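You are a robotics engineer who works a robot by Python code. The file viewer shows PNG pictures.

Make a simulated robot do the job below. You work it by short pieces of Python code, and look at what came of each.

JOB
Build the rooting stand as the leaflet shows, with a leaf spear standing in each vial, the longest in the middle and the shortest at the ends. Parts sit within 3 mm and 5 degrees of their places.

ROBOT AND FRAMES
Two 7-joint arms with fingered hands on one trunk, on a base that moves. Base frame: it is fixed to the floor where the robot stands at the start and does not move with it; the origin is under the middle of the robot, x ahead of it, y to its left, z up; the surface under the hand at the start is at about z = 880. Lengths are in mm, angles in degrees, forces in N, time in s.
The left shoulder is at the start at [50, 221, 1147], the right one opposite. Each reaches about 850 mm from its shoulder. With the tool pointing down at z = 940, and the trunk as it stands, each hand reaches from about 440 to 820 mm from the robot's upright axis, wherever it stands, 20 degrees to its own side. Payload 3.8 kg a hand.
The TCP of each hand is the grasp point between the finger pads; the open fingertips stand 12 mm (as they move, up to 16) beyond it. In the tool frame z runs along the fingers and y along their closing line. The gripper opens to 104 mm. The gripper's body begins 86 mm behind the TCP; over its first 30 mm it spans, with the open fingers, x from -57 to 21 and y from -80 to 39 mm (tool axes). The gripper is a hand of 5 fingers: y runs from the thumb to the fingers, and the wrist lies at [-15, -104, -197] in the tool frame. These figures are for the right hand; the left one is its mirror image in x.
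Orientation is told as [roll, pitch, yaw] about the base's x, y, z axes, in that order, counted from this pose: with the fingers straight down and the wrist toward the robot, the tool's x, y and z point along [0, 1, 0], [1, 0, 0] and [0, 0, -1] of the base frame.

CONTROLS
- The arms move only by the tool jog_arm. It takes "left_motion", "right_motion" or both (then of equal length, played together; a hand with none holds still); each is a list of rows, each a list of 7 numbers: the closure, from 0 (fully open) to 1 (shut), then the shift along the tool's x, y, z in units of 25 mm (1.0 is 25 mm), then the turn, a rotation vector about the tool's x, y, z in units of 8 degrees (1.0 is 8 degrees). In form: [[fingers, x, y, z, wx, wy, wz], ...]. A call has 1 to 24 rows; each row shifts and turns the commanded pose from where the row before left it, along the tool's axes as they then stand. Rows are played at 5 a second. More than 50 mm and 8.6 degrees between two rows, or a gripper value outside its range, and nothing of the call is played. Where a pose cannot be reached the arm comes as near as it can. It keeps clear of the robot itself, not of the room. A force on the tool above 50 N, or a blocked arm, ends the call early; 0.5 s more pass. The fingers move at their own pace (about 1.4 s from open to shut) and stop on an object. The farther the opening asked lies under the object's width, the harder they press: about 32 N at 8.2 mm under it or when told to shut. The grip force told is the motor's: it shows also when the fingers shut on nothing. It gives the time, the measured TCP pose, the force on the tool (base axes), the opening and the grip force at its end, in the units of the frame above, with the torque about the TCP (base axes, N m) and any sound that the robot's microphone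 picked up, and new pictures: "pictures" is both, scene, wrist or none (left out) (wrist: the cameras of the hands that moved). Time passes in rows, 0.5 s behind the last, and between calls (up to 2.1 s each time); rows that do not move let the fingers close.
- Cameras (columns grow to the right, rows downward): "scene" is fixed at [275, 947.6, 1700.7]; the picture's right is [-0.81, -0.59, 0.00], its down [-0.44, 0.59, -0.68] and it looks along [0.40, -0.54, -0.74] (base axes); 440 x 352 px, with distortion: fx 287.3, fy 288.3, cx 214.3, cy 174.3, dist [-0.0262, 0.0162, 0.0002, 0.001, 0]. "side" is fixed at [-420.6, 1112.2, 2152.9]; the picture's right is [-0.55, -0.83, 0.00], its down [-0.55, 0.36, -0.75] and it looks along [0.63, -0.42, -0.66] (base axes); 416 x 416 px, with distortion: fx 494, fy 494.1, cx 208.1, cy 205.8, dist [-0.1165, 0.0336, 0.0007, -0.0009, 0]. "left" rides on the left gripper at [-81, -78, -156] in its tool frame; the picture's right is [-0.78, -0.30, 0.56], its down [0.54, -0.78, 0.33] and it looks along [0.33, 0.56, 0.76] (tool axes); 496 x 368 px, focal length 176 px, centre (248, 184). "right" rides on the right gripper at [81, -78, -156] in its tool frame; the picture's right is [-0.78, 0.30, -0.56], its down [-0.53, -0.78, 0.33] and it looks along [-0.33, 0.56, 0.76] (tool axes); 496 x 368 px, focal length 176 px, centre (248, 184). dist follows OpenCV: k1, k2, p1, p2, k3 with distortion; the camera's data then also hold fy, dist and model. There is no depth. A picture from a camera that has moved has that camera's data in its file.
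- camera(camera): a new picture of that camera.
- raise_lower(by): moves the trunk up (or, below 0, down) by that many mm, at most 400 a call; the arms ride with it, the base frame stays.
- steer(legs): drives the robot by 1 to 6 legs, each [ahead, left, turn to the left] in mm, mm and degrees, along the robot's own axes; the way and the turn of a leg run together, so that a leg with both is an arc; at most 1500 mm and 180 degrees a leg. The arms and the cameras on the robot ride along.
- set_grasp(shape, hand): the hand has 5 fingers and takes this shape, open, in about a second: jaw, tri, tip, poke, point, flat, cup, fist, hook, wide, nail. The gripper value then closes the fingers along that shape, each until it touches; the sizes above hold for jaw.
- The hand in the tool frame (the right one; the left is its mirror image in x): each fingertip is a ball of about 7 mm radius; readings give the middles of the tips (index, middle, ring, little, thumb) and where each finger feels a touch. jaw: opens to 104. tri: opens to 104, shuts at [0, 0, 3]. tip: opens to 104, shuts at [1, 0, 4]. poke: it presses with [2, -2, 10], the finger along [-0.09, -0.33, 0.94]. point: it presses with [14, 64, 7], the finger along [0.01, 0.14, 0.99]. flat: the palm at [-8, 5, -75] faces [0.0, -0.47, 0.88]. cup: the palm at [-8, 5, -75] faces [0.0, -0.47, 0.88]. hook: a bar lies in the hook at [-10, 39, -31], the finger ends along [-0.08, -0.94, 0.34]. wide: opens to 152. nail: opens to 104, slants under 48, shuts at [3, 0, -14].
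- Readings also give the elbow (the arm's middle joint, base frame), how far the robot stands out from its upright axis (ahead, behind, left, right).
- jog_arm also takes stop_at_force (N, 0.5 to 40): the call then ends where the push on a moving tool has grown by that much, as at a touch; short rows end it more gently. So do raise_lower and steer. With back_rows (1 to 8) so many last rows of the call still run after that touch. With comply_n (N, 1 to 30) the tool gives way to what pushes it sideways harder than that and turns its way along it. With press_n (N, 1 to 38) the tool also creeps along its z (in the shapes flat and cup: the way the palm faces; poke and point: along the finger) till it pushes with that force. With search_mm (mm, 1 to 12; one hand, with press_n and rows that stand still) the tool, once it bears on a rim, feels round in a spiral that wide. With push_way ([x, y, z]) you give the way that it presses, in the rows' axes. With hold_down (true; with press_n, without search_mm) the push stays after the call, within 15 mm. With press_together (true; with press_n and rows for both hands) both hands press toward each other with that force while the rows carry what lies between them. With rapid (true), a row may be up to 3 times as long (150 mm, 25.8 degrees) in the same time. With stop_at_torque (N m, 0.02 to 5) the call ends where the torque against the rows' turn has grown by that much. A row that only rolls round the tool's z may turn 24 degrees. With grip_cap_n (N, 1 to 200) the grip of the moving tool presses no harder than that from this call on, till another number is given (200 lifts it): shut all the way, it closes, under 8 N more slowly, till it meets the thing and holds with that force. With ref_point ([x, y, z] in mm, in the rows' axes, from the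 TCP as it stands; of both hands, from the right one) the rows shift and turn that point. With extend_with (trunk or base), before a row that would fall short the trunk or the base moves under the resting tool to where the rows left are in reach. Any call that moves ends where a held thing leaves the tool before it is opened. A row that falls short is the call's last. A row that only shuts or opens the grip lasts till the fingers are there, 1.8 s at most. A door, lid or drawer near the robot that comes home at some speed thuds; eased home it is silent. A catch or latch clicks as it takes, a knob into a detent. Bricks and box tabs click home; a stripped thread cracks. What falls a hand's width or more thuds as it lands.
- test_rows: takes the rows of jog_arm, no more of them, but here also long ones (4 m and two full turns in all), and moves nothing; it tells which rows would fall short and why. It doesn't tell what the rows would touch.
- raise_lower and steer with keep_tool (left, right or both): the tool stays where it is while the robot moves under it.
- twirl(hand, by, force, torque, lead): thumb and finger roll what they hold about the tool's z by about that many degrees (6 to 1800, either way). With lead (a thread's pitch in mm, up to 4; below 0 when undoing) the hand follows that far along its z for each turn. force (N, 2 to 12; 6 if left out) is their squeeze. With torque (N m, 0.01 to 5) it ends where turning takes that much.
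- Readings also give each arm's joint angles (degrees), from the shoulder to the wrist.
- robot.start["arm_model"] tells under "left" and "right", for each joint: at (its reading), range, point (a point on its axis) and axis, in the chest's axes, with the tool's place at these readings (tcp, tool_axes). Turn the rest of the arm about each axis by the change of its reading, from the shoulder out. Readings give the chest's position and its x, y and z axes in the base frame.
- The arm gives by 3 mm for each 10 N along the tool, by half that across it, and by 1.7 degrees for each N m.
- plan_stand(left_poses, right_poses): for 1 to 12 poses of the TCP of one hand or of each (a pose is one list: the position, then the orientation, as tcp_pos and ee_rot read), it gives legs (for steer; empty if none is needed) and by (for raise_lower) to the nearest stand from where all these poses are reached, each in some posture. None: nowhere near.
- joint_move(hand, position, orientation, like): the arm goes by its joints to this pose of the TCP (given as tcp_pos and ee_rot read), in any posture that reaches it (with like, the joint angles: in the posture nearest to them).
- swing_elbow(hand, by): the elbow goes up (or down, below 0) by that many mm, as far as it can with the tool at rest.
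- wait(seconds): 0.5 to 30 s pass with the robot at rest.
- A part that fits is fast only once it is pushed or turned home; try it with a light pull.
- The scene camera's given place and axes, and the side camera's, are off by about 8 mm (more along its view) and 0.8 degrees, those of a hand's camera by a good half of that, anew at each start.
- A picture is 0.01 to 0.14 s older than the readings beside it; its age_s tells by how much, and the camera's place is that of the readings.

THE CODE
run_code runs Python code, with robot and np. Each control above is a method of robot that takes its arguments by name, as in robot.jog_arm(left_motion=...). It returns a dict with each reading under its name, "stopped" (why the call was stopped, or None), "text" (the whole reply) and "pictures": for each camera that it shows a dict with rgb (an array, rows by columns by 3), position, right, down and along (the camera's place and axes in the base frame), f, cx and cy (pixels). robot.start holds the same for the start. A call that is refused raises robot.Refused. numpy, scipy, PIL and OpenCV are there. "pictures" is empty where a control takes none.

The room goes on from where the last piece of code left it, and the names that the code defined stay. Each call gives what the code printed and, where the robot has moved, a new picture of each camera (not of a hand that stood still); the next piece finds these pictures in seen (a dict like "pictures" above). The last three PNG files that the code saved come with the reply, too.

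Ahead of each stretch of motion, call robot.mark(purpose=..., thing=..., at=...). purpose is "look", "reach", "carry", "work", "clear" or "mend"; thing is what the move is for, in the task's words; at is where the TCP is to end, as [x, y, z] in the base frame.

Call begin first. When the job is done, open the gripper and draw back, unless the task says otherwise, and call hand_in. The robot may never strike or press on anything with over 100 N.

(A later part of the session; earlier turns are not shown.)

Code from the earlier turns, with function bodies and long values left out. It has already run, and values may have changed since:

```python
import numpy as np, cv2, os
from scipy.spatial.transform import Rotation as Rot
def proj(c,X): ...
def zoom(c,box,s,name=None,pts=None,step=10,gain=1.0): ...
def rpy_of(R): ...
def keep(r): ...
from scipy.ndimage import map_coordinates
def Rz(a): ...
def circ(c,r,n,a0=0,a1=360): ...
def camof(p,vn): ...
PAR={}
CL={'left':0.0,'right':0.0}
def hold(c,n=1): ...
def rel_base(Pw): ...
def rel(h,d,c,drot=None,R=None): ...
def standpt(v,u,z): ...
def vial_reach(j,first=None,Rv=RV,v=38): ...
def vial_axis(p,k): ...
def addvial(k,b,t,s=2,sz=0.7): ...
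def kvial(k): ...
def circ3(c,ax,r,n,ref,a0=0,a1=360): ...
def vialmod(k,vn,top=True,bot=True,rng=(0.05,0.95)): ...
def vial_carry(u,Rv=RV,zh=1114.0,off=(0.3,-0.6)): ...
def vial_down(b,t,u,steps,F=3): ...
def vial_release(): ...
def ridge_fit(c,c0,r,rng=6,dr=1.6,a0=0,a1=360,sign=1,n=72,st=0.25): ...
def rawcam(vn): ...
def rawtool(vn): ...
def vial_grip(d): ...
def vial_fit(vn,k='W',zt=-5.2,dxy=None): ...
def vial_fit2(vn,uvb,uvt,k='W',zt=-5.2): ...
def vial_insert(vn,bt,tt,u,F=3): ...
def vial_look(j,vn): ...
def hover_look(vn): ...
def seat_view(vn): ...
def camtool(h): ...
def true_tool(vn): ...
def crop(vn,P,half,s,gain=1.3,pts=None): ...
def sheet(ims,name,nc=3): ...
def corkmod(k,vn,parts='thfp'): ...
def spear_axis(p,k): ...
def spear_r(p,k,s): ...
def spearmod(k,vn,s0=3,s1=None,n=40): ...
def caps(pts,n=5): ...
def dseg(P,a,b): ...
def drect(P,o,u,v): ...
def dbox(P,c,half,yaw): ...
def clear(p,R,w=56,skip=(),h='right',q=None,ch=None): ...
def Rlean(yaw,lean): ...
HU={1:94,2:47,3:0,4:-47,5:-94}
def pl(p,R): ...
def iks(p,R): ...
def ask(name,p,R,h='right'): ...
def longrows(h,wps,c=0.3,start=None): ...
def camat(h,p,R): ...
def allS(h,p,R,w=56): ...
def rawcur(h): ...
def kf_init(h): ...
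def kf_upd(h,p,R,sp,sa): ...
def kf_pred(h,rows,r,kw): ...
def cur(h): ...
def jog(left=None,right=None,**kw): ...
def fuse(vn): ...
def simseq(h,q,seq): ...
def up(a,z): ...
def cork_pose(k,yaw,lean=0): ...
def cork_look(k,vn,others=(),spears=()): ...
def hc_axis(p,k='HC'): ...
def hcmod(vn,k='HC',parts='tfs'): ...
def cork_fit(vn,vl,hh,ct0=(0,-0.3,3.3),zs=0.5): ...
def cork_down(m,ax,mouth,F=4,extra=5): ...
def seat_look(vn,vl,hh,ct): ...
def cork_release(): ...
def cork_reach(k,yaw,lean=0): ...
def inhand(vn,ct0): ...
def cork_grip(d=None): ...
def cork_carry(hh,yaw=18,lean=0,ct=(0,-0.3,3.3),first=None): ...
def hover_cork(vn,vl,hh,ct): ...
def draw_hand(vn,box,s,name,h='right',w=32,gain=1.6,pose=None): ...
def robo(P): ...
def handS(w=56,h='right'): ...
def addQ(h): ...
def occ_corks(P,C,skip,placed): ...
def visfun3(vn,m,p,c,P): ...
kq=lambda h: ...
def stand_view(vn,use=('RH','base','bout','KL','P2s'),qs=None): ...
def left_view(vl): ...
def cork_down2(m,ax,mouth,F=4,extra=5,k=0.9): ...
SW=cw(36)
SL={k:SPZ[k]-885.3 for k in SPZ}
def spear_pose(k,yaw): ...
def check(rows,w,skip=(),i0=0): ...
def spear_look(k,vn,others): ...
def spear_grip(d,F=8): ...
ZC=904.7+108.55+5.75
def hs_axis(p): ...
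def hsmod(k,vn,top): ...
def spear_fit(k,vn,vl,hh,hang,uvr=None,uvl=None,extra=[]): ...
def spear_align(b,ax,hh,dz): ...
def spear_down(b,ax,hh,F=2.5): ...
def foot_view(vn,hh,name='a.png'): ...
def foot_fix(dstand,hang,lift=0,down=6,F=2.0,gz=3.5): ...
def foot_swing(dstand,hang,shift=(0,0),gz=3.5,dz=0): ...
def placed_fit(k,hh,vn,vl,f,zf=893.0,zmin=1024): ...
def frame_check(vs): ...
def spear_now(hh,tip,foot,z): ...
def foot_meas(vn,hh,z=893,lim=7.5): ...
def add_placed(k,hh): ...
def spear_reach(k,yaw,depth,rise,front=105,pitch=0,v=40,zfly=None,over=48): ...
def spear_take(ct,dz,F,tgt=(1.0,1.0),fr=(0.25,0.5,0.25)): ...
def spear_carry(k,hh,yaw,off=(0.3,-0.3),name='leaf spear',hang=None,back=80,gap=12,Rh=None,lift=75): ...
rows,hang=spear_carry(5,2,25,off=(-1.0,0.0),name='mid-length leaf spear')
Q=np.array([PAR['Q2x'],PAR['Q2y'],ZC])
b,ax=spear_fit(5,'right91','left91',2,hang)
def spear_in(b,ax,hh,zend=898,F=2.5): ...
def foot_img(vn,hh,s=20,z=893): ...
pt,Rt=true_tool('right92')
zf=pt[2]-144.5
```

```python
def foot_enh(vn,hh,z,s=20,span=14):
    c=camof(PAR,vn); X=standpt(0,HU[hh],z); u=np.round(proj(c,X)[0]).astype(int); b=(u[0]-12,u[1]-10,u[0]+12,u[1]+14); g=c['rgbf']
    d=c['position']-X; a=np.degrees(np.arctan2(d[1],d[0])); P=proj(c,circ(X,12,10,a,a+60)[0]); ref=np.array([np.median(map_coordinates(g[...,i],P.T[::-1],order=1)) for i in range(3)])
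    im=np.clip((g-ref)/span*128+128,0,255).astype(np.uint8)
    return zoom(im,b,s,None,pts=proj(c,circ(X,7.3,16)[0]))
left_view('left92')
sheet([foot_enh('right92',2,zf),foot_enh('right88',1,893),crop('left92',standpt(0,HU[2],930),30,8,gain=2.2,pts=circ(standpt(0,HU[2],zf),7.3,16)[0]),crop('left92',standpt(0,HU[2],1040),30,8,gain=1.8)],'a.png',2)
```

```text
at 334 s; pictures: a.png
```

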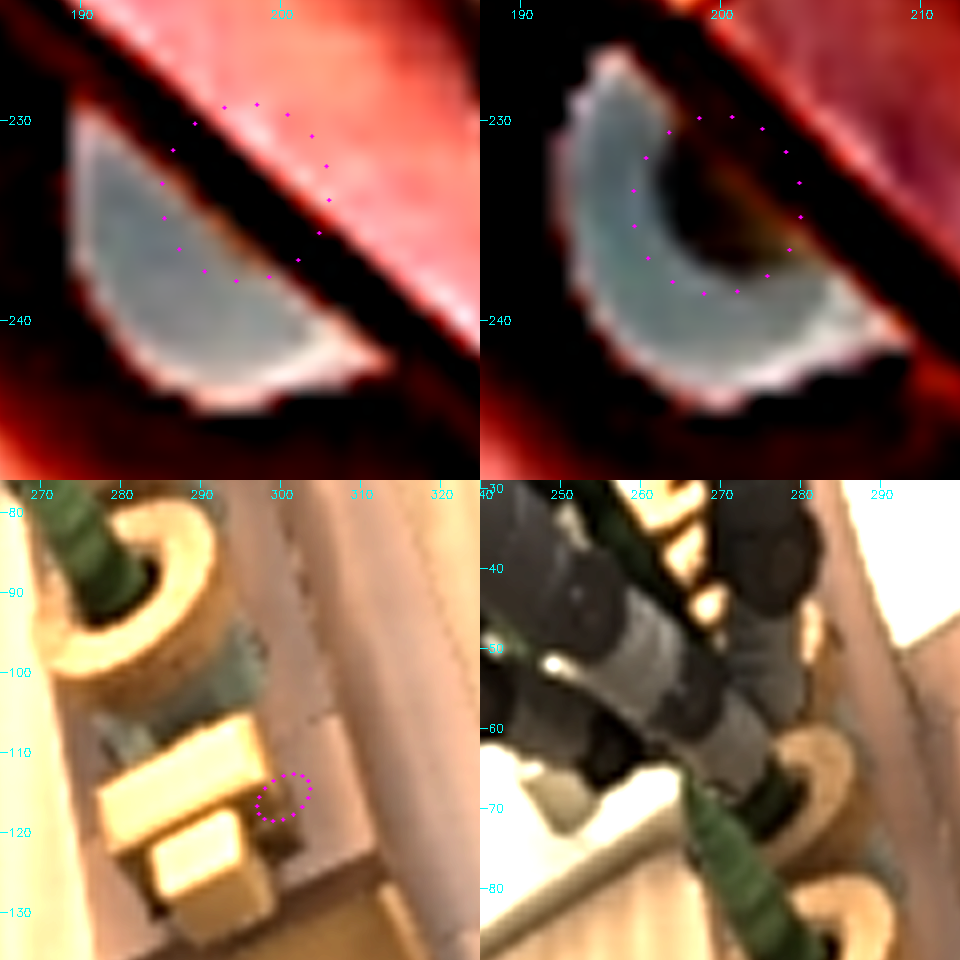

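```python
bx=(222,190,292,240)
ims=[zoom(camof(PAR,v),bx,8,None,gain=2.6) for v in ('right90','right91','right92')]
sheet(ims,'a.png',2)
ims=[zoom(camof(PAR,v),(225,0,295,85),7,None,gain=2.6) for v in ('left92',)]
sheet(ims,'b.png',1)
```

```text
at 334 s; pictures: a.png, b.png
```

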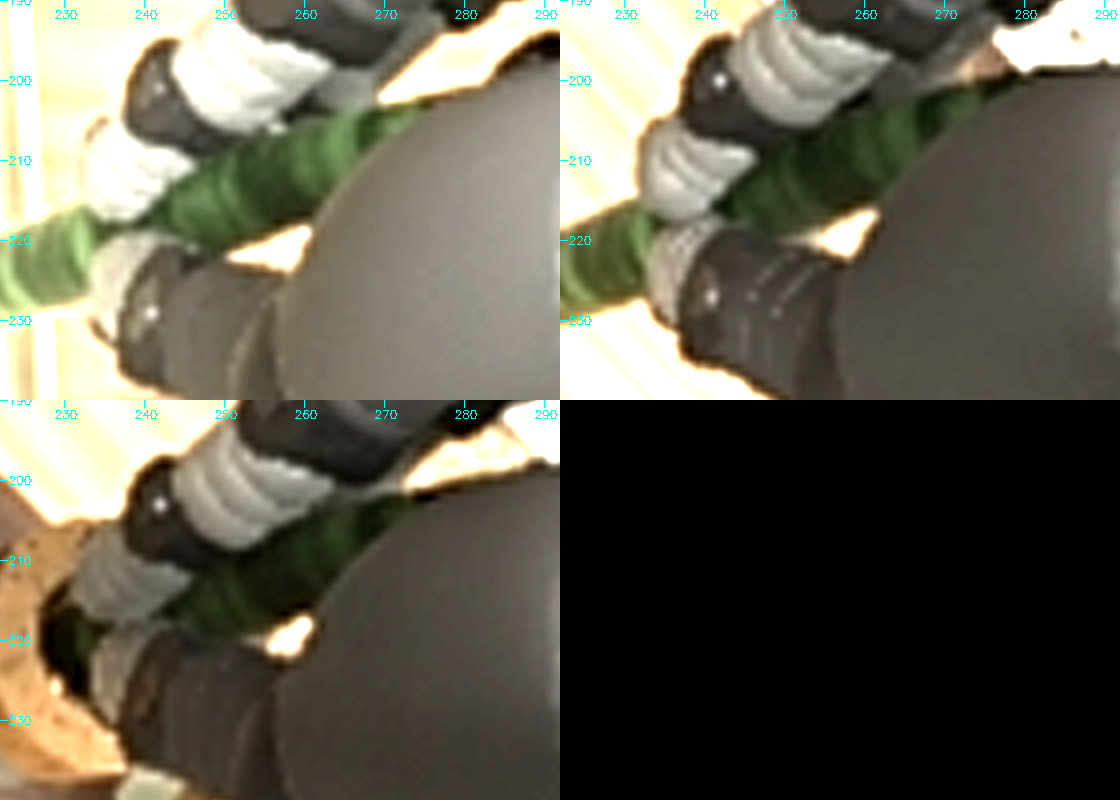

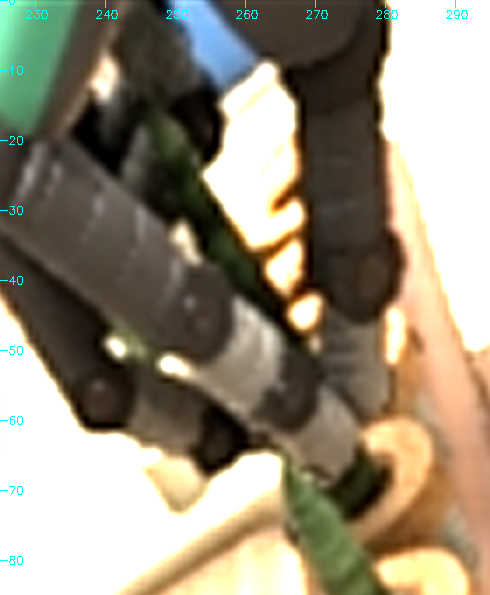

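```python
def sil_pts(k,vn,b,ax,s0,s1,n=24):
    cp=camof(PAR,vn)['position']; S=np.linspace(s0,s1,n); e=np.cross(ax,cp-b); e/=np.linalg.norm(e); rr=spear_r(PAR,k,SL[k]-S)[:,None]; Qq=b+ax*S[:,None]
    return np.vstack([Qq+e*rr,Qq-e*rr,b+ax*SL[k]])
b0=standpt(0,HU[2],zf); up=np.array([0,0,1.])
print(np.round(rel_base(Q)-[0,HU[2],0],2))
ims=[crop(v,b0+up*165,36,8,gain=2.4,pts=np.vstack([sil_pts(5,v,b0,up,121,206),circ(Q,9,16)[0],circ(Q,19,24)[0]])) for v in ('right92','left92')]
sheet(ims,'a.png',2)
```

```text
[ -0.19   0.24 114.31]
at 334 s; pictures: a.png
```

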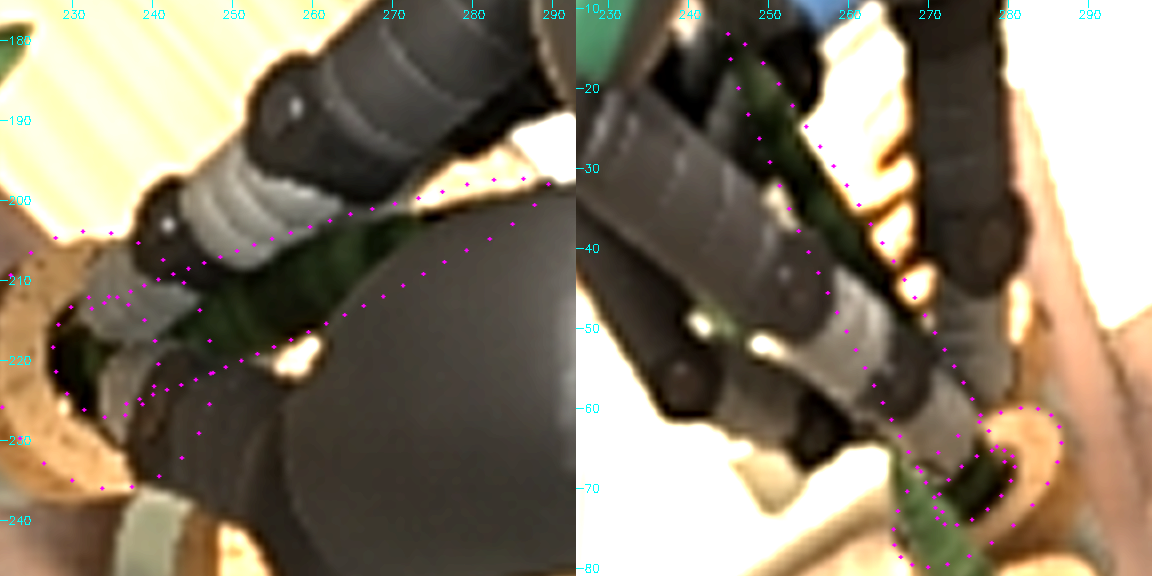

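```python
def set_down(dstand,hang,dz,shift=(0,0)):
    p,R=cur('right'); B=Rz(PAR['byaw']); d=B@np.r_[dstand,0]; g=p+R@np.array([0,0,3.5]); w=np.cross([0,0,-1.],d)/(hang-3.5); D=Rot.from_rotvec(w).as_matrix(); dp=g+D@(p-g)-p+B@np.r_[shift,0]
    rows=[rel('right',dp+[0,0,-dz*0.15],1,np.degrees(w),R=R)]+[rel('right',[0,0,-dz*f],1,R=D@R) for f in (0.3,0.3,0.25)]
    return jog(right=rows)
r=set_down([-1.6,0.3],144.5,4.8)
```

```text
right pos [651.5, 349.6, 1038.5] rot [-0.5, -0.9, 24.8] F [-0.1, -0.6, 0.6] T [0.0, 0.04, 0.01] w 0.2 gf 5.3 q [105, 24, -83, 108, -116, 84, -112]
   tips [[8.4, 1.7, 4.1], [-8.3, 6.5, 4.3], [-24.3, -5.5, -64.0], [-36.2, -6.4, -69.3], [0.9, -9.3, 3.1]] touch [[3.4, 0.0, 3.9], [-4.1, 3.4, 4.0], None, None, [-0.5, -2.5, 3.3]] meanF None
   kf innov [-0.2  0.1  0.6] [-0.24 -0.22 -0.06] est [ 651.7  349.5 1038. ] [-0.22 -0.81 24.85]
at 335 s; pictures: scene, right, side
```

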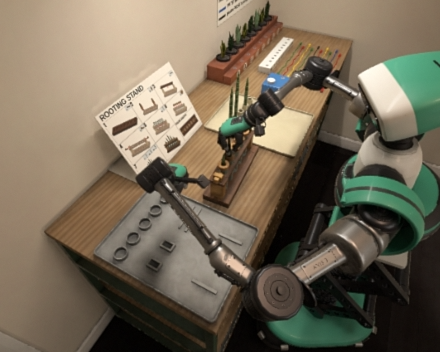

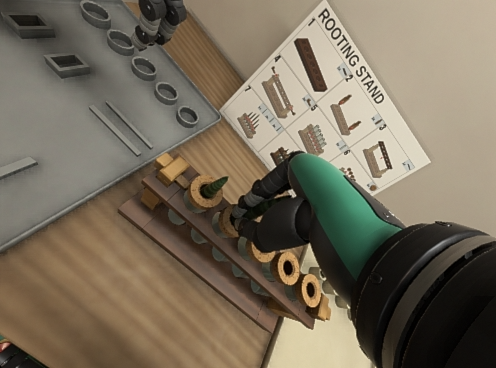

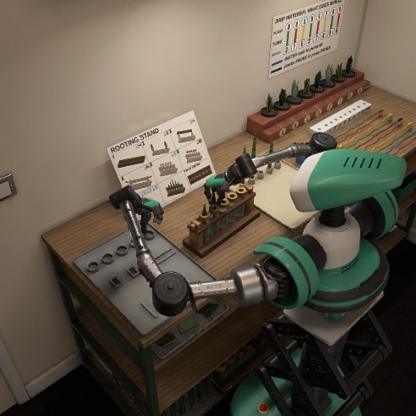

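```python
stand_view('right93',qs=[1,4,5]); pt,Rt=true_tool('right93'); zf=pt[2]-144.5; print(np.round(pt,1),zf)
f=foot_meas('right93',2,z=893)
sheet([foot_enh('right93',2,893),foot_enh('right92',2,898.1)],'a.png',2)
```

```text
right93 RH 68 med|r| px 0.48; right93 base 41 med|r| px 0.27; right93 bout 36 med|r| px 0.07; right93 KL 43 med|r| px 0.48; right93 P2s 54 med|r| px 0.46; right93 Q1@right93 46 med|r| px 0.38; right93 Q4@right93 24 med|r| px 0.16; right93 Q5@right93 41 med|r| px 0.28; 
   cam innov [-0.5 -0.   0.1] [-0.09 -0.31  0.05] est [ 651.6  349.5 1038. ] [-0.26 -0.86 24.86]
[ 651.2  349.5 1038.1] 893.5769312947352
right93 foot -5.25 -2.5 3.2
at 335 s; pictures: a.png
```

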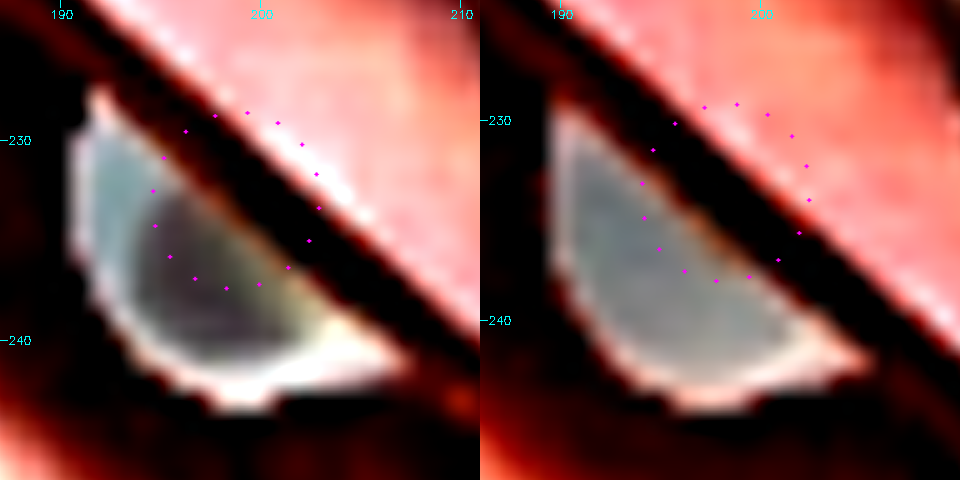

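```python
left_view('left93')
b0=standpt(0,HU[2],893.3)
ims=[crop(v,b0+up*165,36,8,gain=2.4,pts=np.vstack([sil_pts(5,v,b0,up,121,206),circ(Q,9,16)[0],circ(Q,19,24)[0]])) for v in ('right93','left93')]
sheet(ims,'a.png',2)
bx=(182,222,212,250)
def lin(v,lo,hi):
    g=camof(PAR,v)['rgbf']; return np.clip((g-lo)/(hi-lo)*255,0,255).astype(np.uint8)
sheet([zoom(lin(v,60,135),bx,16,None) for v in ('right92','right93')],'b.png',2)
```

```text
at 335 s; pictures: a.png, b.png
```

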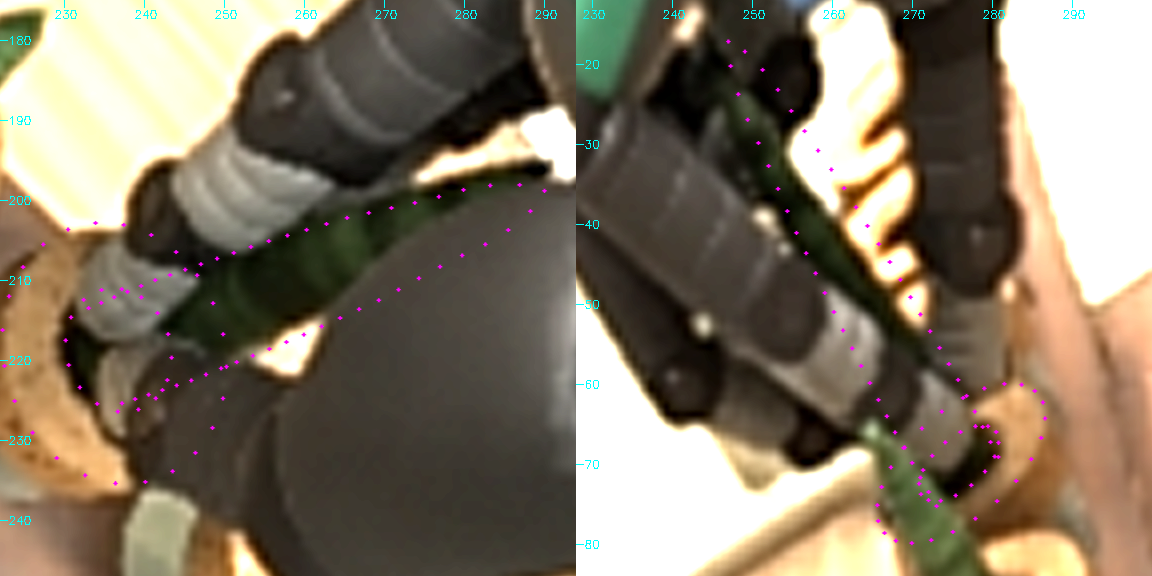

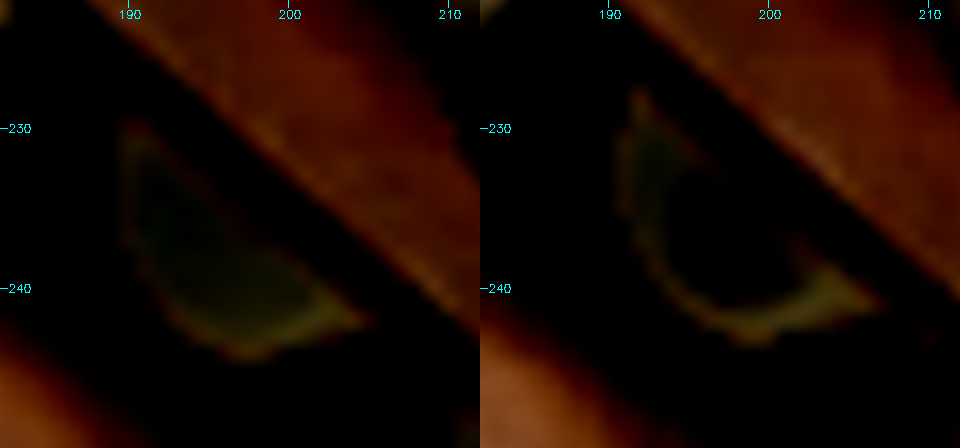

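```python
ims=[];ims2=[]
for i in range(4):
    r=robot.wait(seconds=0.5); print(r['right_ft_force'],r.get('right_mean force'),r['right_finger_force'],r['right_width'],r['right_fingertips'][0:2],r['right_fingertips'][4],r['right_touch'])
    g=robot.camera(camera='right')['pictures']['right']['rgb'].astype(float)
    ref=np.median(g[231:235,191:193].reshape(-1,3),0)
    ims.append(zoom(np.clip((g-ref)/16*128+128,0,255).astype(np.uint8),(186,224,210,248),12,None)); ims2.append(zoom(np.clip(g*2.4,0,255).astype(np.uint8),(244,182,292,230),6,None))
sheet(ims+ims2,'a.png',4)
```

```text
[0.6, -0.7, 0.8] [-0.23, 0.18, 0.18] 4.7 0.2 [[8.4, 1.7, 4.1], [-8.5, 7.2, 3.4]] [-0.1, -10.4, 3.0] [[3.7, 0.4, 3.2], [-4.0, 4.5, 4.9], None, None, [0.5, -4.5, 2.7]]
[0.2, 0.1, 0.2] [-0.1, 0.1, 0.56] 4.9 0.2 [[8.4, 1.7, 4.1], [-8.5, 7.2, 3.4]] [-0.1, -10.4, 3.0] [[4.3, -0.2, 4.2], [-4.7, 4.3, 5.6], None, None, [-0.4, -3.4, 2.8]]
[-0.5, 0.6, -0.1] [-0.24, 0.19, 0.47] 5.6 0.2 [[8.4, 1.7, 4.1], [-8.5, 7.2, 3.4]] [-0.1, -10.4, 3.0] [[4.0, -0.4, 4.1], [-3.9, 3.9, 5.6], None, None, [0.6, -4.5, 3.2]]
[0.1, -0.2, 1.0] [0.02, 0.22, 0.49] 5.0 0.2 [[8.4, 1.7, 4.1], [-8.5, 7.2, 3.4]] [-0.1, -10.4, 3.0] [[3.8, 0.0, 4.5], [-4.0, 4.5, 5.2], None, None, [0.2, -5.0, 3.5]]
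at 337 s; pictures: scene, side, a.png
```

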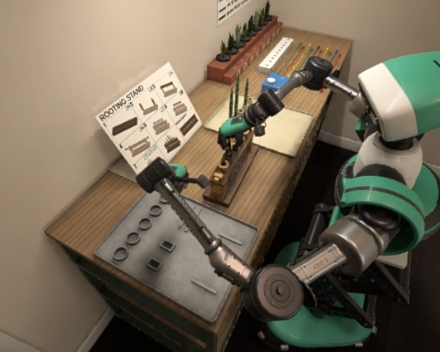

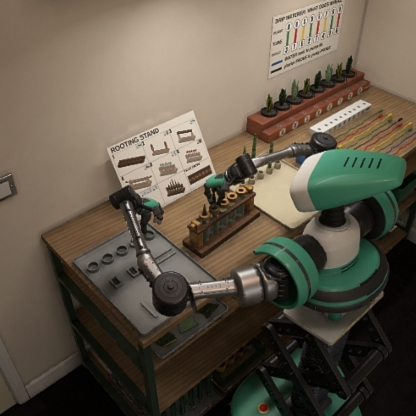

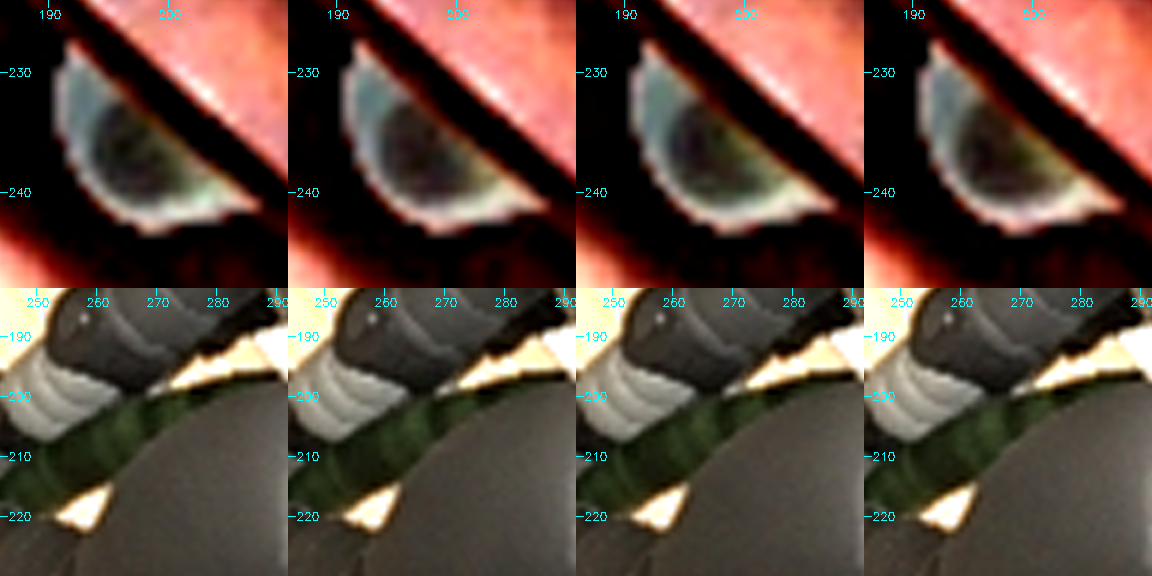

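```python
keep(r) if False else None
def lift_swing(dstand,hang,lift=2.0,shift=(0,0),down=0,**kw):
    p,R=cur('right'); B=Rz(PAR['byaw']); d=B@np.r_[dstand,0]; g=p+R@np.array([0,0,3.5]); w=np.cross([0,0,-1.],d)/(hang-3.5); D=Rot.from_rotvec(w).as_matrix(); dp=g+D@(p-g)-p+B@np.r_[shift,0]
    H=Rot.from_rotvec(w/2).as_matrix()
    rows=([rel('right',[0,0,lift],1,R=R)] if lift else [])+[rel('right',dp/2,1,np.degrees(w)/2,R=R),rel('right',dp/2,1,np.degrees(w)/2,R=H@R)]
    if down: rows+=[rel('right',[0,0,-down/3],1,R=D@R)]*3
    return jog(right=rows,**kw)
robot.mark(purpose='mend',thing='mid-length leaf spear',at=[651.5,349.5,1038.])
r=lift_swing([6.2,2.6],144.5,2.0,shift=(-0.5,0))
```

```text
right pos [652.3, 349.9, 1041.2] rot [0.0, -3.6, 24.7] F [0.3, 0.0, -0.1] T [0.03, -0.01, 0.03] w 1.4 gf 5.2 q [105, 25, -83, 110, -119, 83, -110]
   tips [[8.4, 1.7, 4.1], [-8.5, 7.2, 3.4], [-24.3, -5.5, -64.0], [-36.2, -6.4, -69.3], [1.2, -10.0, 2.1]] touch [[5.1, -0.7, 3.5], [-4.4, 3.9, 4.3], None, None, [-0.4, -4.3, 2.5]] meanF None
at 338 s; pictures: scene, side
```

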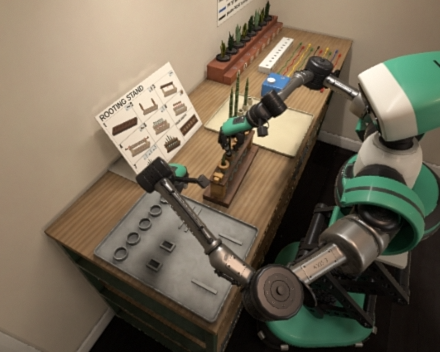

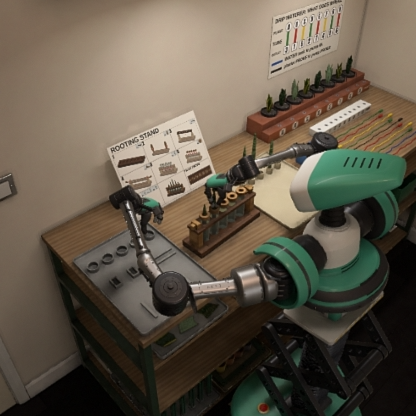

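```python
def in_look(k,hh,n,hang,qs):
    vn,vl=f'right{n}',f'left{n}'; stand_view(vn,qs=qs); left_view(vl); pt,Rt=true_tool(vn); zf=max(pt[2]-hang,893); print(np.round(pt,1),round(zf,1))
    f=foot_meas(vn,hh,z=zf); b0=standpt(0,HU[hh],zf); Q=np.array([PAR[f'Q{hh}x'],PAR[f'Q{hh}y'],ZC])
    ims=[crop(v,b0+up*(SL[k]+126)/2,30,8,gain=2.4,pts=np.vstack([sil_pts(k,v,b0,up,ZC-zf,SL[k]-3),circ(Q,9,16)[0],circ(Q,19,24)[0]])) for v in (vn,vl)]
    sheet([foot_enh(vn,hh,zf)]+ims,'a.png',3); return f
f=in_look(5,2,94,144.5,[1,4,5])
```

```text
right94 RH 68 med|r| px 0.41; right94 base 43 med|r| px 0.29; right94 bout 37 med|r| px 0.1; right94 KL 42 med|r| px 0.33; right94 P2s 54 med|r| px 0.46; right94 Q1@right94 48 med|r| px 0.29; right94 Q4@right94 26 med|r| px 0.19; right94 Q5@right94 41 med|r| px 0.24; 
   cam innov [-0.2  0.4  0.1] [-0.04 -0.15 -0.01] est [ 650.9  349.4 1040. ] [ 0.17 -3.58 24.84]
[ 650.8  349.7 1040.1] 895.6
right94 foot -2.0 0.0 3.3
at 338 s; pictures: a.png
```

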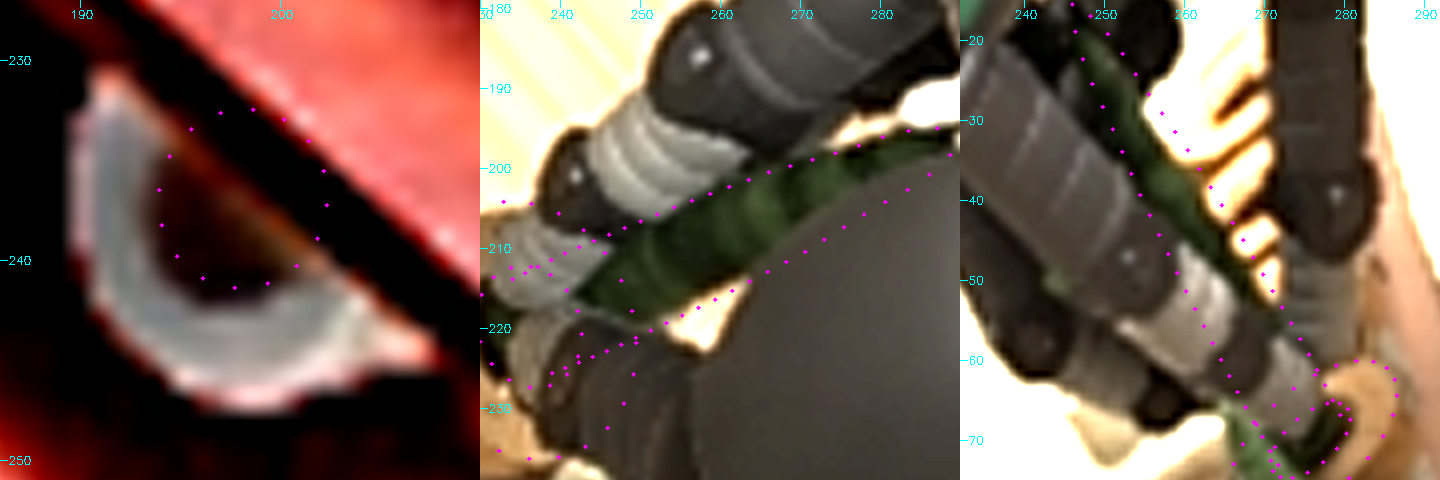

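```python
def watch(n=3,bx=(186,226,210,250),dt=0.5):
    ims=[];ims2=[]
    for i in range(n):
        r=robot.wait(seconds=dt); print(r.get('right_mean force'),r['right_finger_force'],r['right_width'],r['right_fingertips'][0:2],r['right_fingertips'][4],r['right_touch'])
        g=robot.camera(camera='right')['pictures']['right']['rgb'].astype(float)
        ref=np.median(g[bx[1]+9:bx[1]+13,bx[0]+5:bx[0]+7].reshape(-1,3),0)
        ims.append(zoom(np.clip((g-ref)/16*128+128,0,255).astype(np.uint8),bx,12,None)); ims2.append(zoom(np.clip(g*2.4,0,255).astype(np.uint8),(244,182,292,230),6,None))
    sheet(ims+ims2,'a.png',n)
watch(3)
```

```text
[0.13, 0.02, -0.23] 5.6 2.0 [[9.9, 2.3, 3.6], [-8.5, 7.2, 3.4]] [1.2, -10.0, 2.1] [[4.9, -0.2, 4.1], [-4.0, 3.8, 3.4], None, None, [0.2, -4.4, 3.8]]
[0.43, -0.17, 0.12] 5.6 2.0 [[9.9, 2.3, 3.6], [-8.5, 7.2, 3.4]] [1.2, -10.0, 2.1] [[5.2, 0.9, 3.6], [-4.1, 4.4, 3.5], None, None, [0.0, -3.9, 2.3]]
[-0.24, -0.03, -0.39] 4.9 2.0 [[9.9, 2.3, 3.6], [-8.5, 7.2, 3.4]] [1.2, -10.0, 2.1] [[5.3, -0.2, 3.4], [-3.7, 4.1, 4.2], None, None, [0.1, -3.7, 3.5]]
at 340 s; pictures: scene, side, a.png
```

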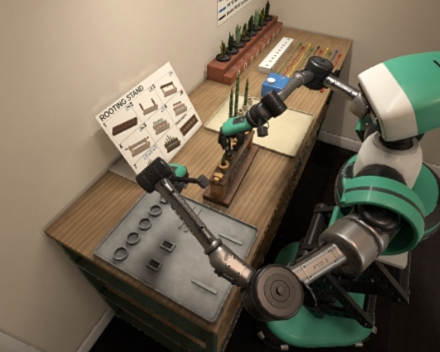

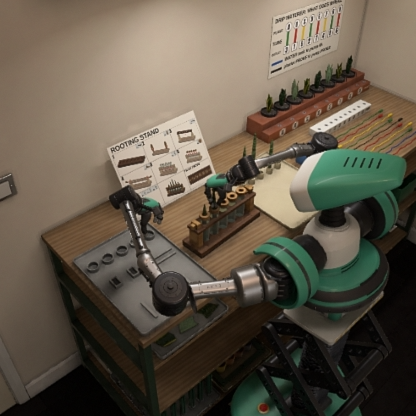

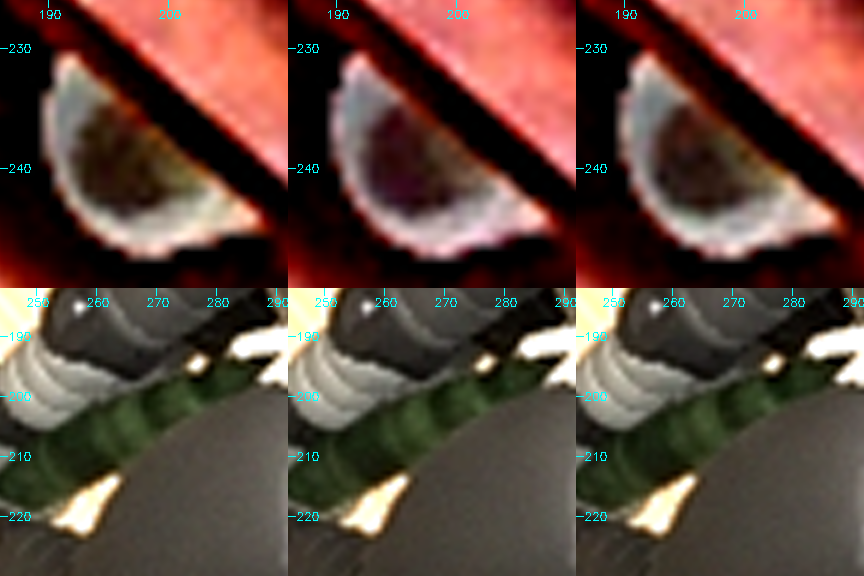

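```python
f=in_look(5,2,95,144.5,[1,4,5])
```

```text
right95 RH 67 med|r| px 0.42; right95 base 42 med|r| px 0.25; right95 bout 38 med|r| px 0.11; right95 KL 41 med|r| px 0.35; right95 P2s 55 med|r| px 0.51; right95 Q1@right95 47 med|r| px 0.22; right95 Q4@right95 26 med|r| px 0.17; right95 Q5@right95 41 med|r| px 0.22; 
   cam innov [-0.4  0.4 -0.2] [-0.08 -0.09  0.03] est [ 650.9  349.4 1040. ] [ 0.15 -3.58 24.85]
[ 650.5  349.8 1039.8] 895.3
right95 foot -5.25 -0.5 3.5
at 340 s; pictures: a.png
```

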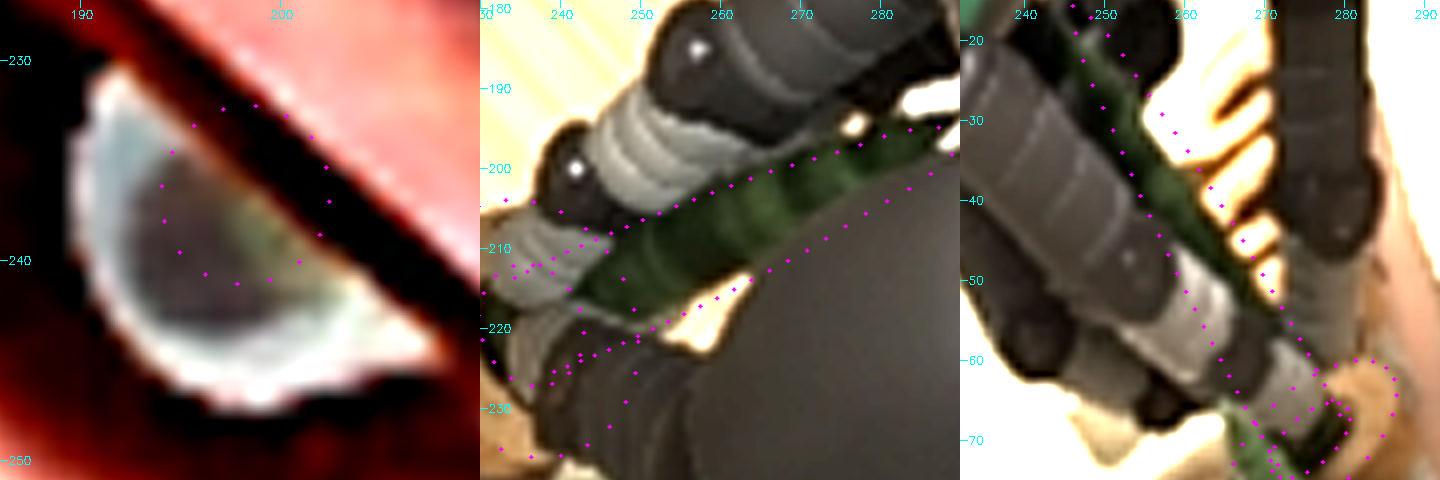

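```python
def swing_set(dstand,hang,down,shift=(0,0),lift=0):
    p,R=cur('right'); B=Rz(PAR['byaw']); d=B@np.r_[dstand,0]; g=p+R@np.array([0,0,3.5]); w=np.cross([0,0,-1.],d)/(hang-3.5); D=Rot.from_rotvec(w).as_matrix(); dp=g+D@(p-g)-p+B@np.r_[shift,0]
    H=Rot.from_rotvec(w*0.7).as_matrix(); T=down+lift
    rows=([rel('right',[0,0,lift],1,R=R)] if lift else [])+[rel('right',dp*0.7,1,np.degrees(w)*0.7,R=R),rel('right',dp*0.3-[0,0,T*0.15],1,np.degrees(w)*0.3,R=H@R),rel('right',[0,0,-T*0.55],1,R=D@R),rel('right',[0,0,-T*0.3],1,R=D@R)]
    return jog(right=rows)
r=swing_set([7.2,0.5],144.5,2.9,shift=(-0.6,0))
```

```text
right pos [650.1, 349.5, 1038.4] rot [-0.5, -6.2, 24.7] F [-1.1, -0.7, 0.2] T [-0.02, 0.02, -0.02] w 2.0 gf 4.5 q [105, 26, -84, 113, -122, 82, -108]
   tips [[9.9, 2.3, 3.6], [-8.5, 7.2, 3.4], [-24.3, -5.5, -64.0], [-36.2, -6.4, -69.3], [1.2, -10.0, 2.1]] touch [[4.6, -0.2, 4.5], [-4.4, 3.9, 4.0], None, None, [0.1, -3.6, 3.2]] meanF None
at 341 s; pictures: scene, side
```

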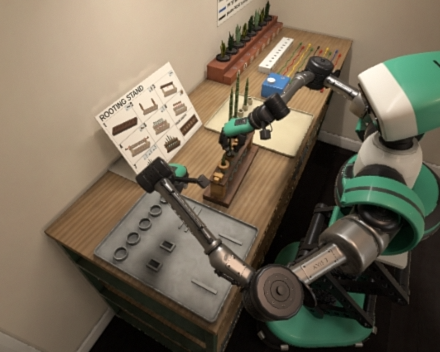

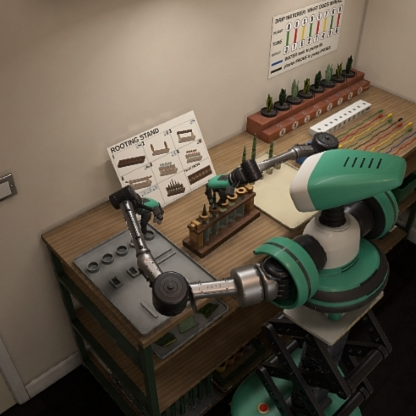

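```python
f=in_look(5,2,96,144.5,[1,4,5])
```

```text
right96 RH 64 med|r| px 0.43; right96 base 48 med|r| px 0.27; right96 bout 37 med|r| px 0.09; right96 KL 46 med|r| px 0.42; right96 P2s 56 med|r| px 0.36; right96 Q1@right96 49 med|r| px 0.37; right96 Q4@right96 25 med|r| px 0.23; right96 Q5@right96 36 med|r| px 0.29; 
   cam innov [-0.6  0.1  0.6] [-0.05 -0.03 -0.  ] est [ 650.   349.3 1037.2] [-0.33 -6.48 24.89]
[ 649.5  349.4 1037.7] 893.2
right96 foot 0.25 0.0 3.6
at 341 s; pictures: a.png
```

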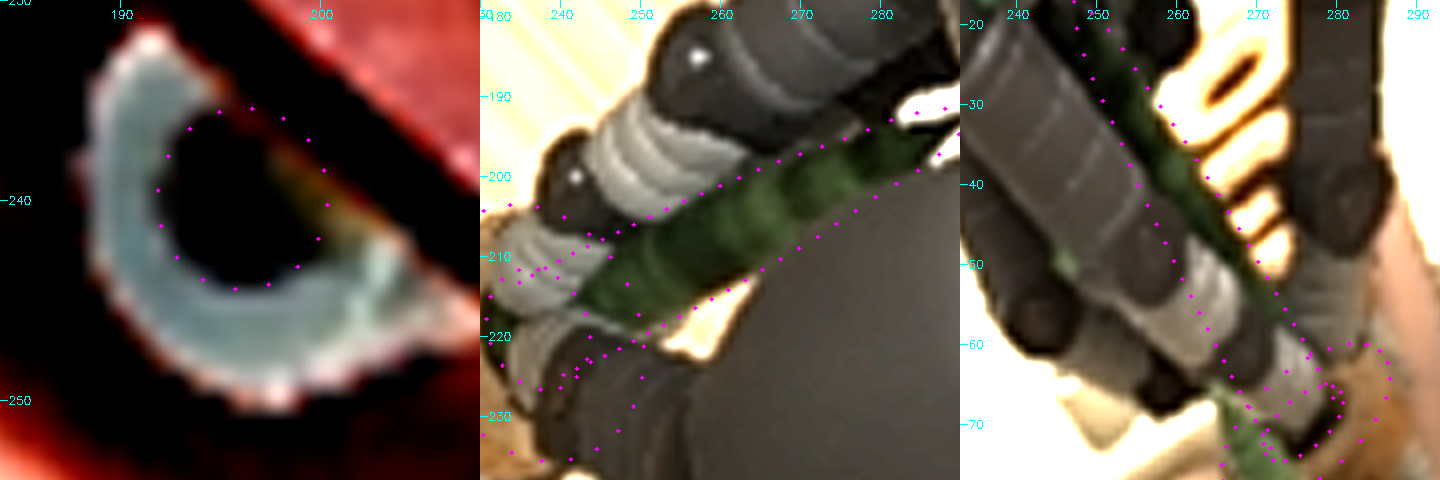

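```python
r=jog(right=[rel('right',[0,0,-1.3],1)])
g=robot.camera(camera='right')
f=in_look(5,2,97,144.5,[1,4,5])
```

```text
right pos [650.6, 349.8, 1037.9] rot [-0.6, -6.3, 24.8] F [-0.3, -0.6, 2.8] T [0.0, 0.0, -0.02] w 2.2 gf 5.3 q [104, 26, -84, 113, -122, 82, -108]
   tips [[9.9, 2.3, 3.6], [-8.6, 6.2, 3.2], [-24.3, -5.5, -64.0], [-36.2, -6.4, -69.3], [1.3, -8.6, 2.2]] touch [[5.2, -0.7, 4.4], [-4.4, 5.0, 3.2], None, None, [-0.3, -3.8, 2.8]] meanF None
right97 RH 65 med|r| px 0.42; right97 base 50 med|r| px 0.21; right97 bout 37 med|r| px 0.12; right97 KL 41 med|r| px 0.35; right97 P2s 55 med|r| px 0.46; right97 Q1@right97 48 med|r| px 0.34; right97 Q4@right97 26 med|r| px 0.18; right97 Q5@right97 35 med|r| px 0.27; 
   cam innov [-0.1  0.2  1.7] [-0.03 -0.02  0.04] est [ 650.   349.3 1036.1] [-0.33 -6.48 24.89]
[ 649.9  349.5 1037.6] 893.1
right97 foot 0.25 0.0 3.5
at 341 s; pictures: scene, side, a.png
```

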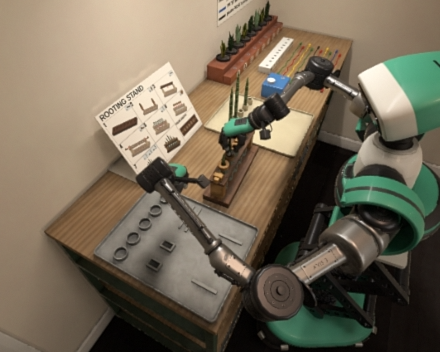

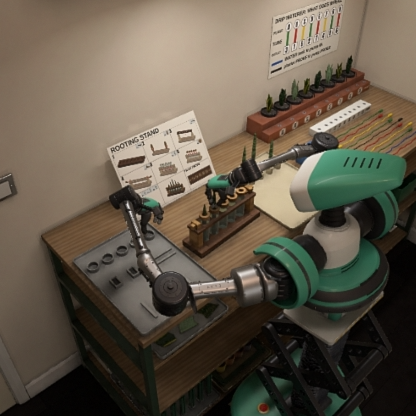

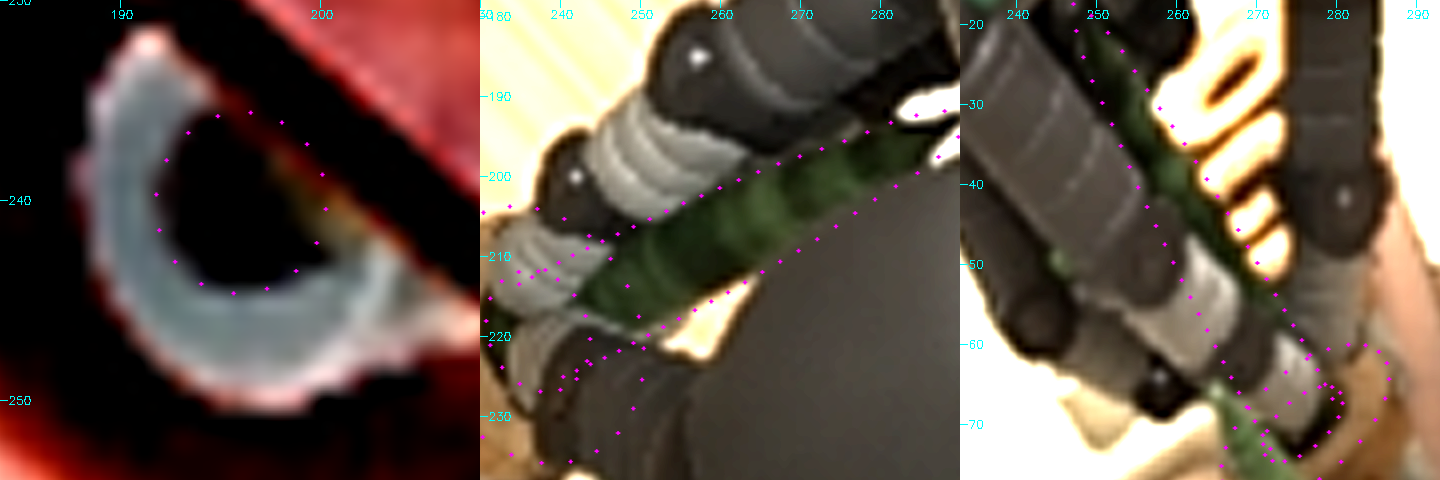

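```python
robot.mark(purpose='clear',thing='mid-length leaf spear',at=[650.,349.5,1130.])
r=jog(right=hold(SW,1))
f=in_look(5,2,98,145,[1,2,4,5])
```

```text
right pos [650.7, 349.8, 1034.6] rot [-0.6, -6.3, 24.8] F [0.1, 0.0, -0.3] T [0.01, 0.01, 0.02] w 38.0 gf 0.0 q [104, 26, -84, 113, -122, 82, -108]
   tips [[8.6, 24.8, 4.2], [-9.5, 24.4, 3.7], [-24.4, -6.4, -56.7], [-35.8, -8.4, -61.8], [0.0, -26.9, 3.0]] touch None meanF [0.02, -0.1, 0.85]
right98 RH 63 med|r| px 0.49; right98 base 46 med|r| px 0.28; right98 bout 37 med|r| px 0.07; right98 KL 45 med|r| px 0.45; right98 P2s 57 med|r| px 0.42; right98 Q1@right98 48 med|r| px 0.54; right98 Q2@right98 37 med|r| px 0.26; right98 Q4@right98 26 med|r| px 0.16; right98 Q5@right98 34 med|r| px 0.19; 
   cam innov [-0.6  0.3 -0.4] [-0.13  0.02 -0.05] est [ 649.9  349.4 1036.1] [-0.35 -6.47 24.89]
[ 649.4  349.6 1035.7] 893
right98 foot 0.25 0.25 3.6
at 343 s; pictures: scene, right, side, a.png
```

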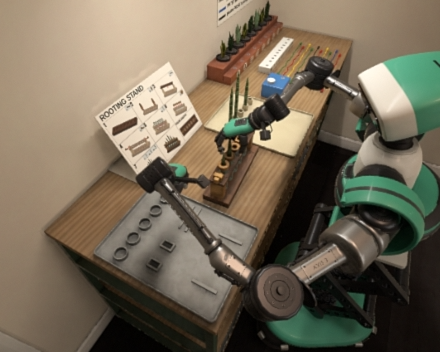

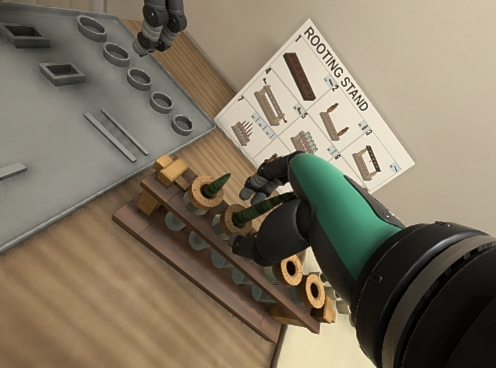

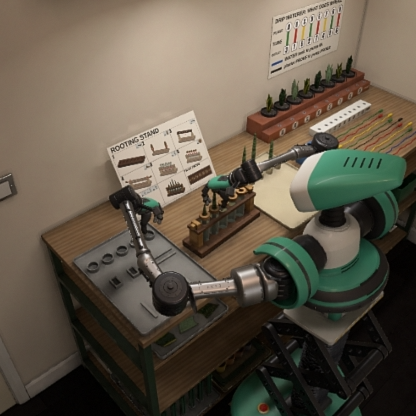

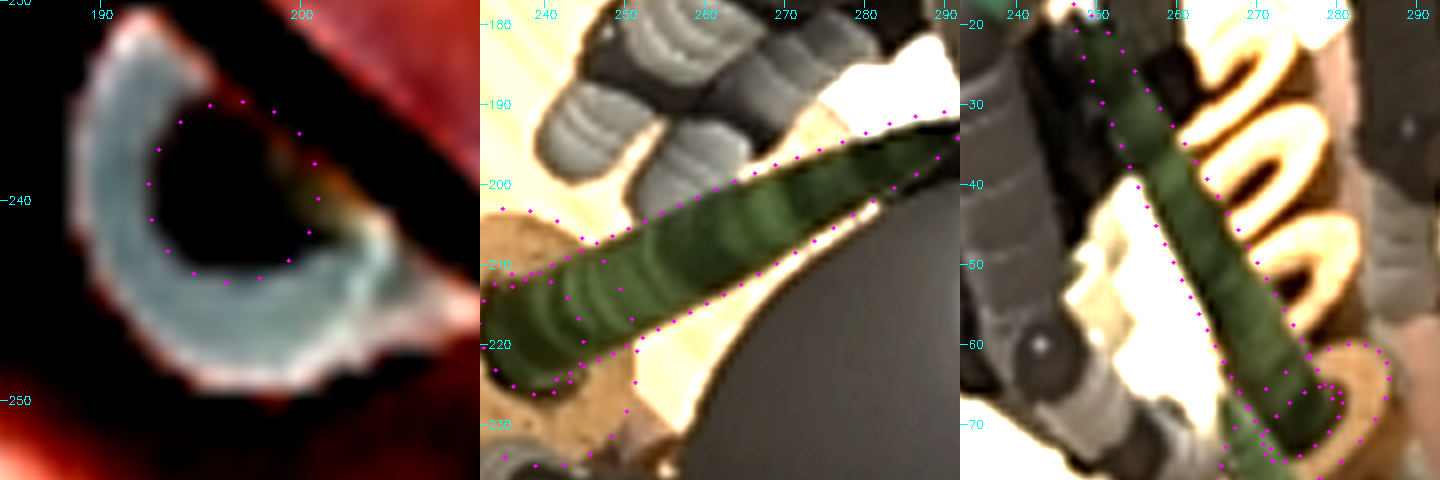

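```python
add_placed(5,2)
def Rpitch(yaw,pitch): return Rlean(yaw,0)@Rot.from_euler('x',pitch,degrees=True).as_matrix()
print(np.round(rpy_of(Rpitch(-10,-4)),2))
rows,g=spear_reach(2,-10,22,125,pitch=-4,v=36,front=100)
```

```text
[  0.  -4. -10.]
[[650, 349, 1039], [650, 349, 1057], [650, 349, 1090], [650, 349, 1125], [652, 340, 1157], [661, 307, 1164], [670, 273, 1167], [679, 239, 1170], [688, 205, 1172], [697, 171, 1175], [706, 137, 1177], [718, 104, 1180], [737, 74, 1182], [766, 54, 1183], [800, 45, 1183], [825, 39, 1165], [825, 39, 1133], [825, 39, 1116], [825, 39, 1113]]
[8.5, 10.2, 10.2, 21.2, 48.4, 62.6, 85.7, 115.3, 141.5, 129.8, 111.8, 95.4, 69.9, 47.7, 36.9, 25.8, 11.4, 11.4, 11.4]
19 rows (10.2, 'middle', 'V2')
q end [ 108.   54.  -78.   93. -117.   86. -126.] min [ 105.   24.  -84.   87. -122.   82. -130.] max [ 115.   55.  -72.  113. -107.   98. -108.]
every row is in reach
at 343 s; pictures: scene, side
```

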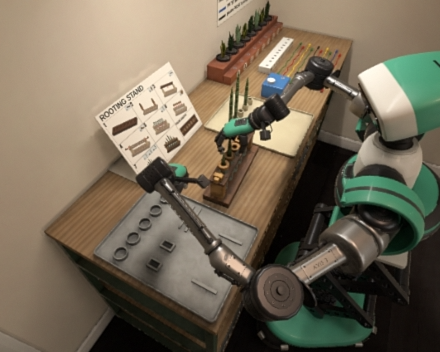

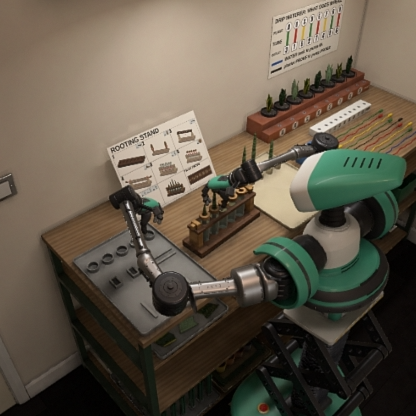

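```python
robot.mark(purpose='reach',thing='longest leaf spear',at=[float(g[0]),float(g[1]),1095.])
r=jog(right=rows)
```

```text
right pos [826.1, 39.2, 1113.1] rot [-0.1, -4.2, -10.1] F [0.4, 0.3, 0.2] T [0.01, 0.02, 0.0] w 38.0 gf 0.0 q [108, 54, -78, 93, -117, 86, -126]
   tips [[8.6, 24.8, 4.2], [-9.5, 24.4, 3.7], [-25.1, -7.1, -55.3], [-35.8, -8.4, -61.8], [0.0, -26.9, 3.0]] touch None meanF None
   kf innov [1.  0.4 0.1] [-0.13 -0.18 -0.11] est [ 825.3   38.9 1113. ] [ -0.01  -4.03 -10.  ]
at 347 s; pictures: scene, right, side
```

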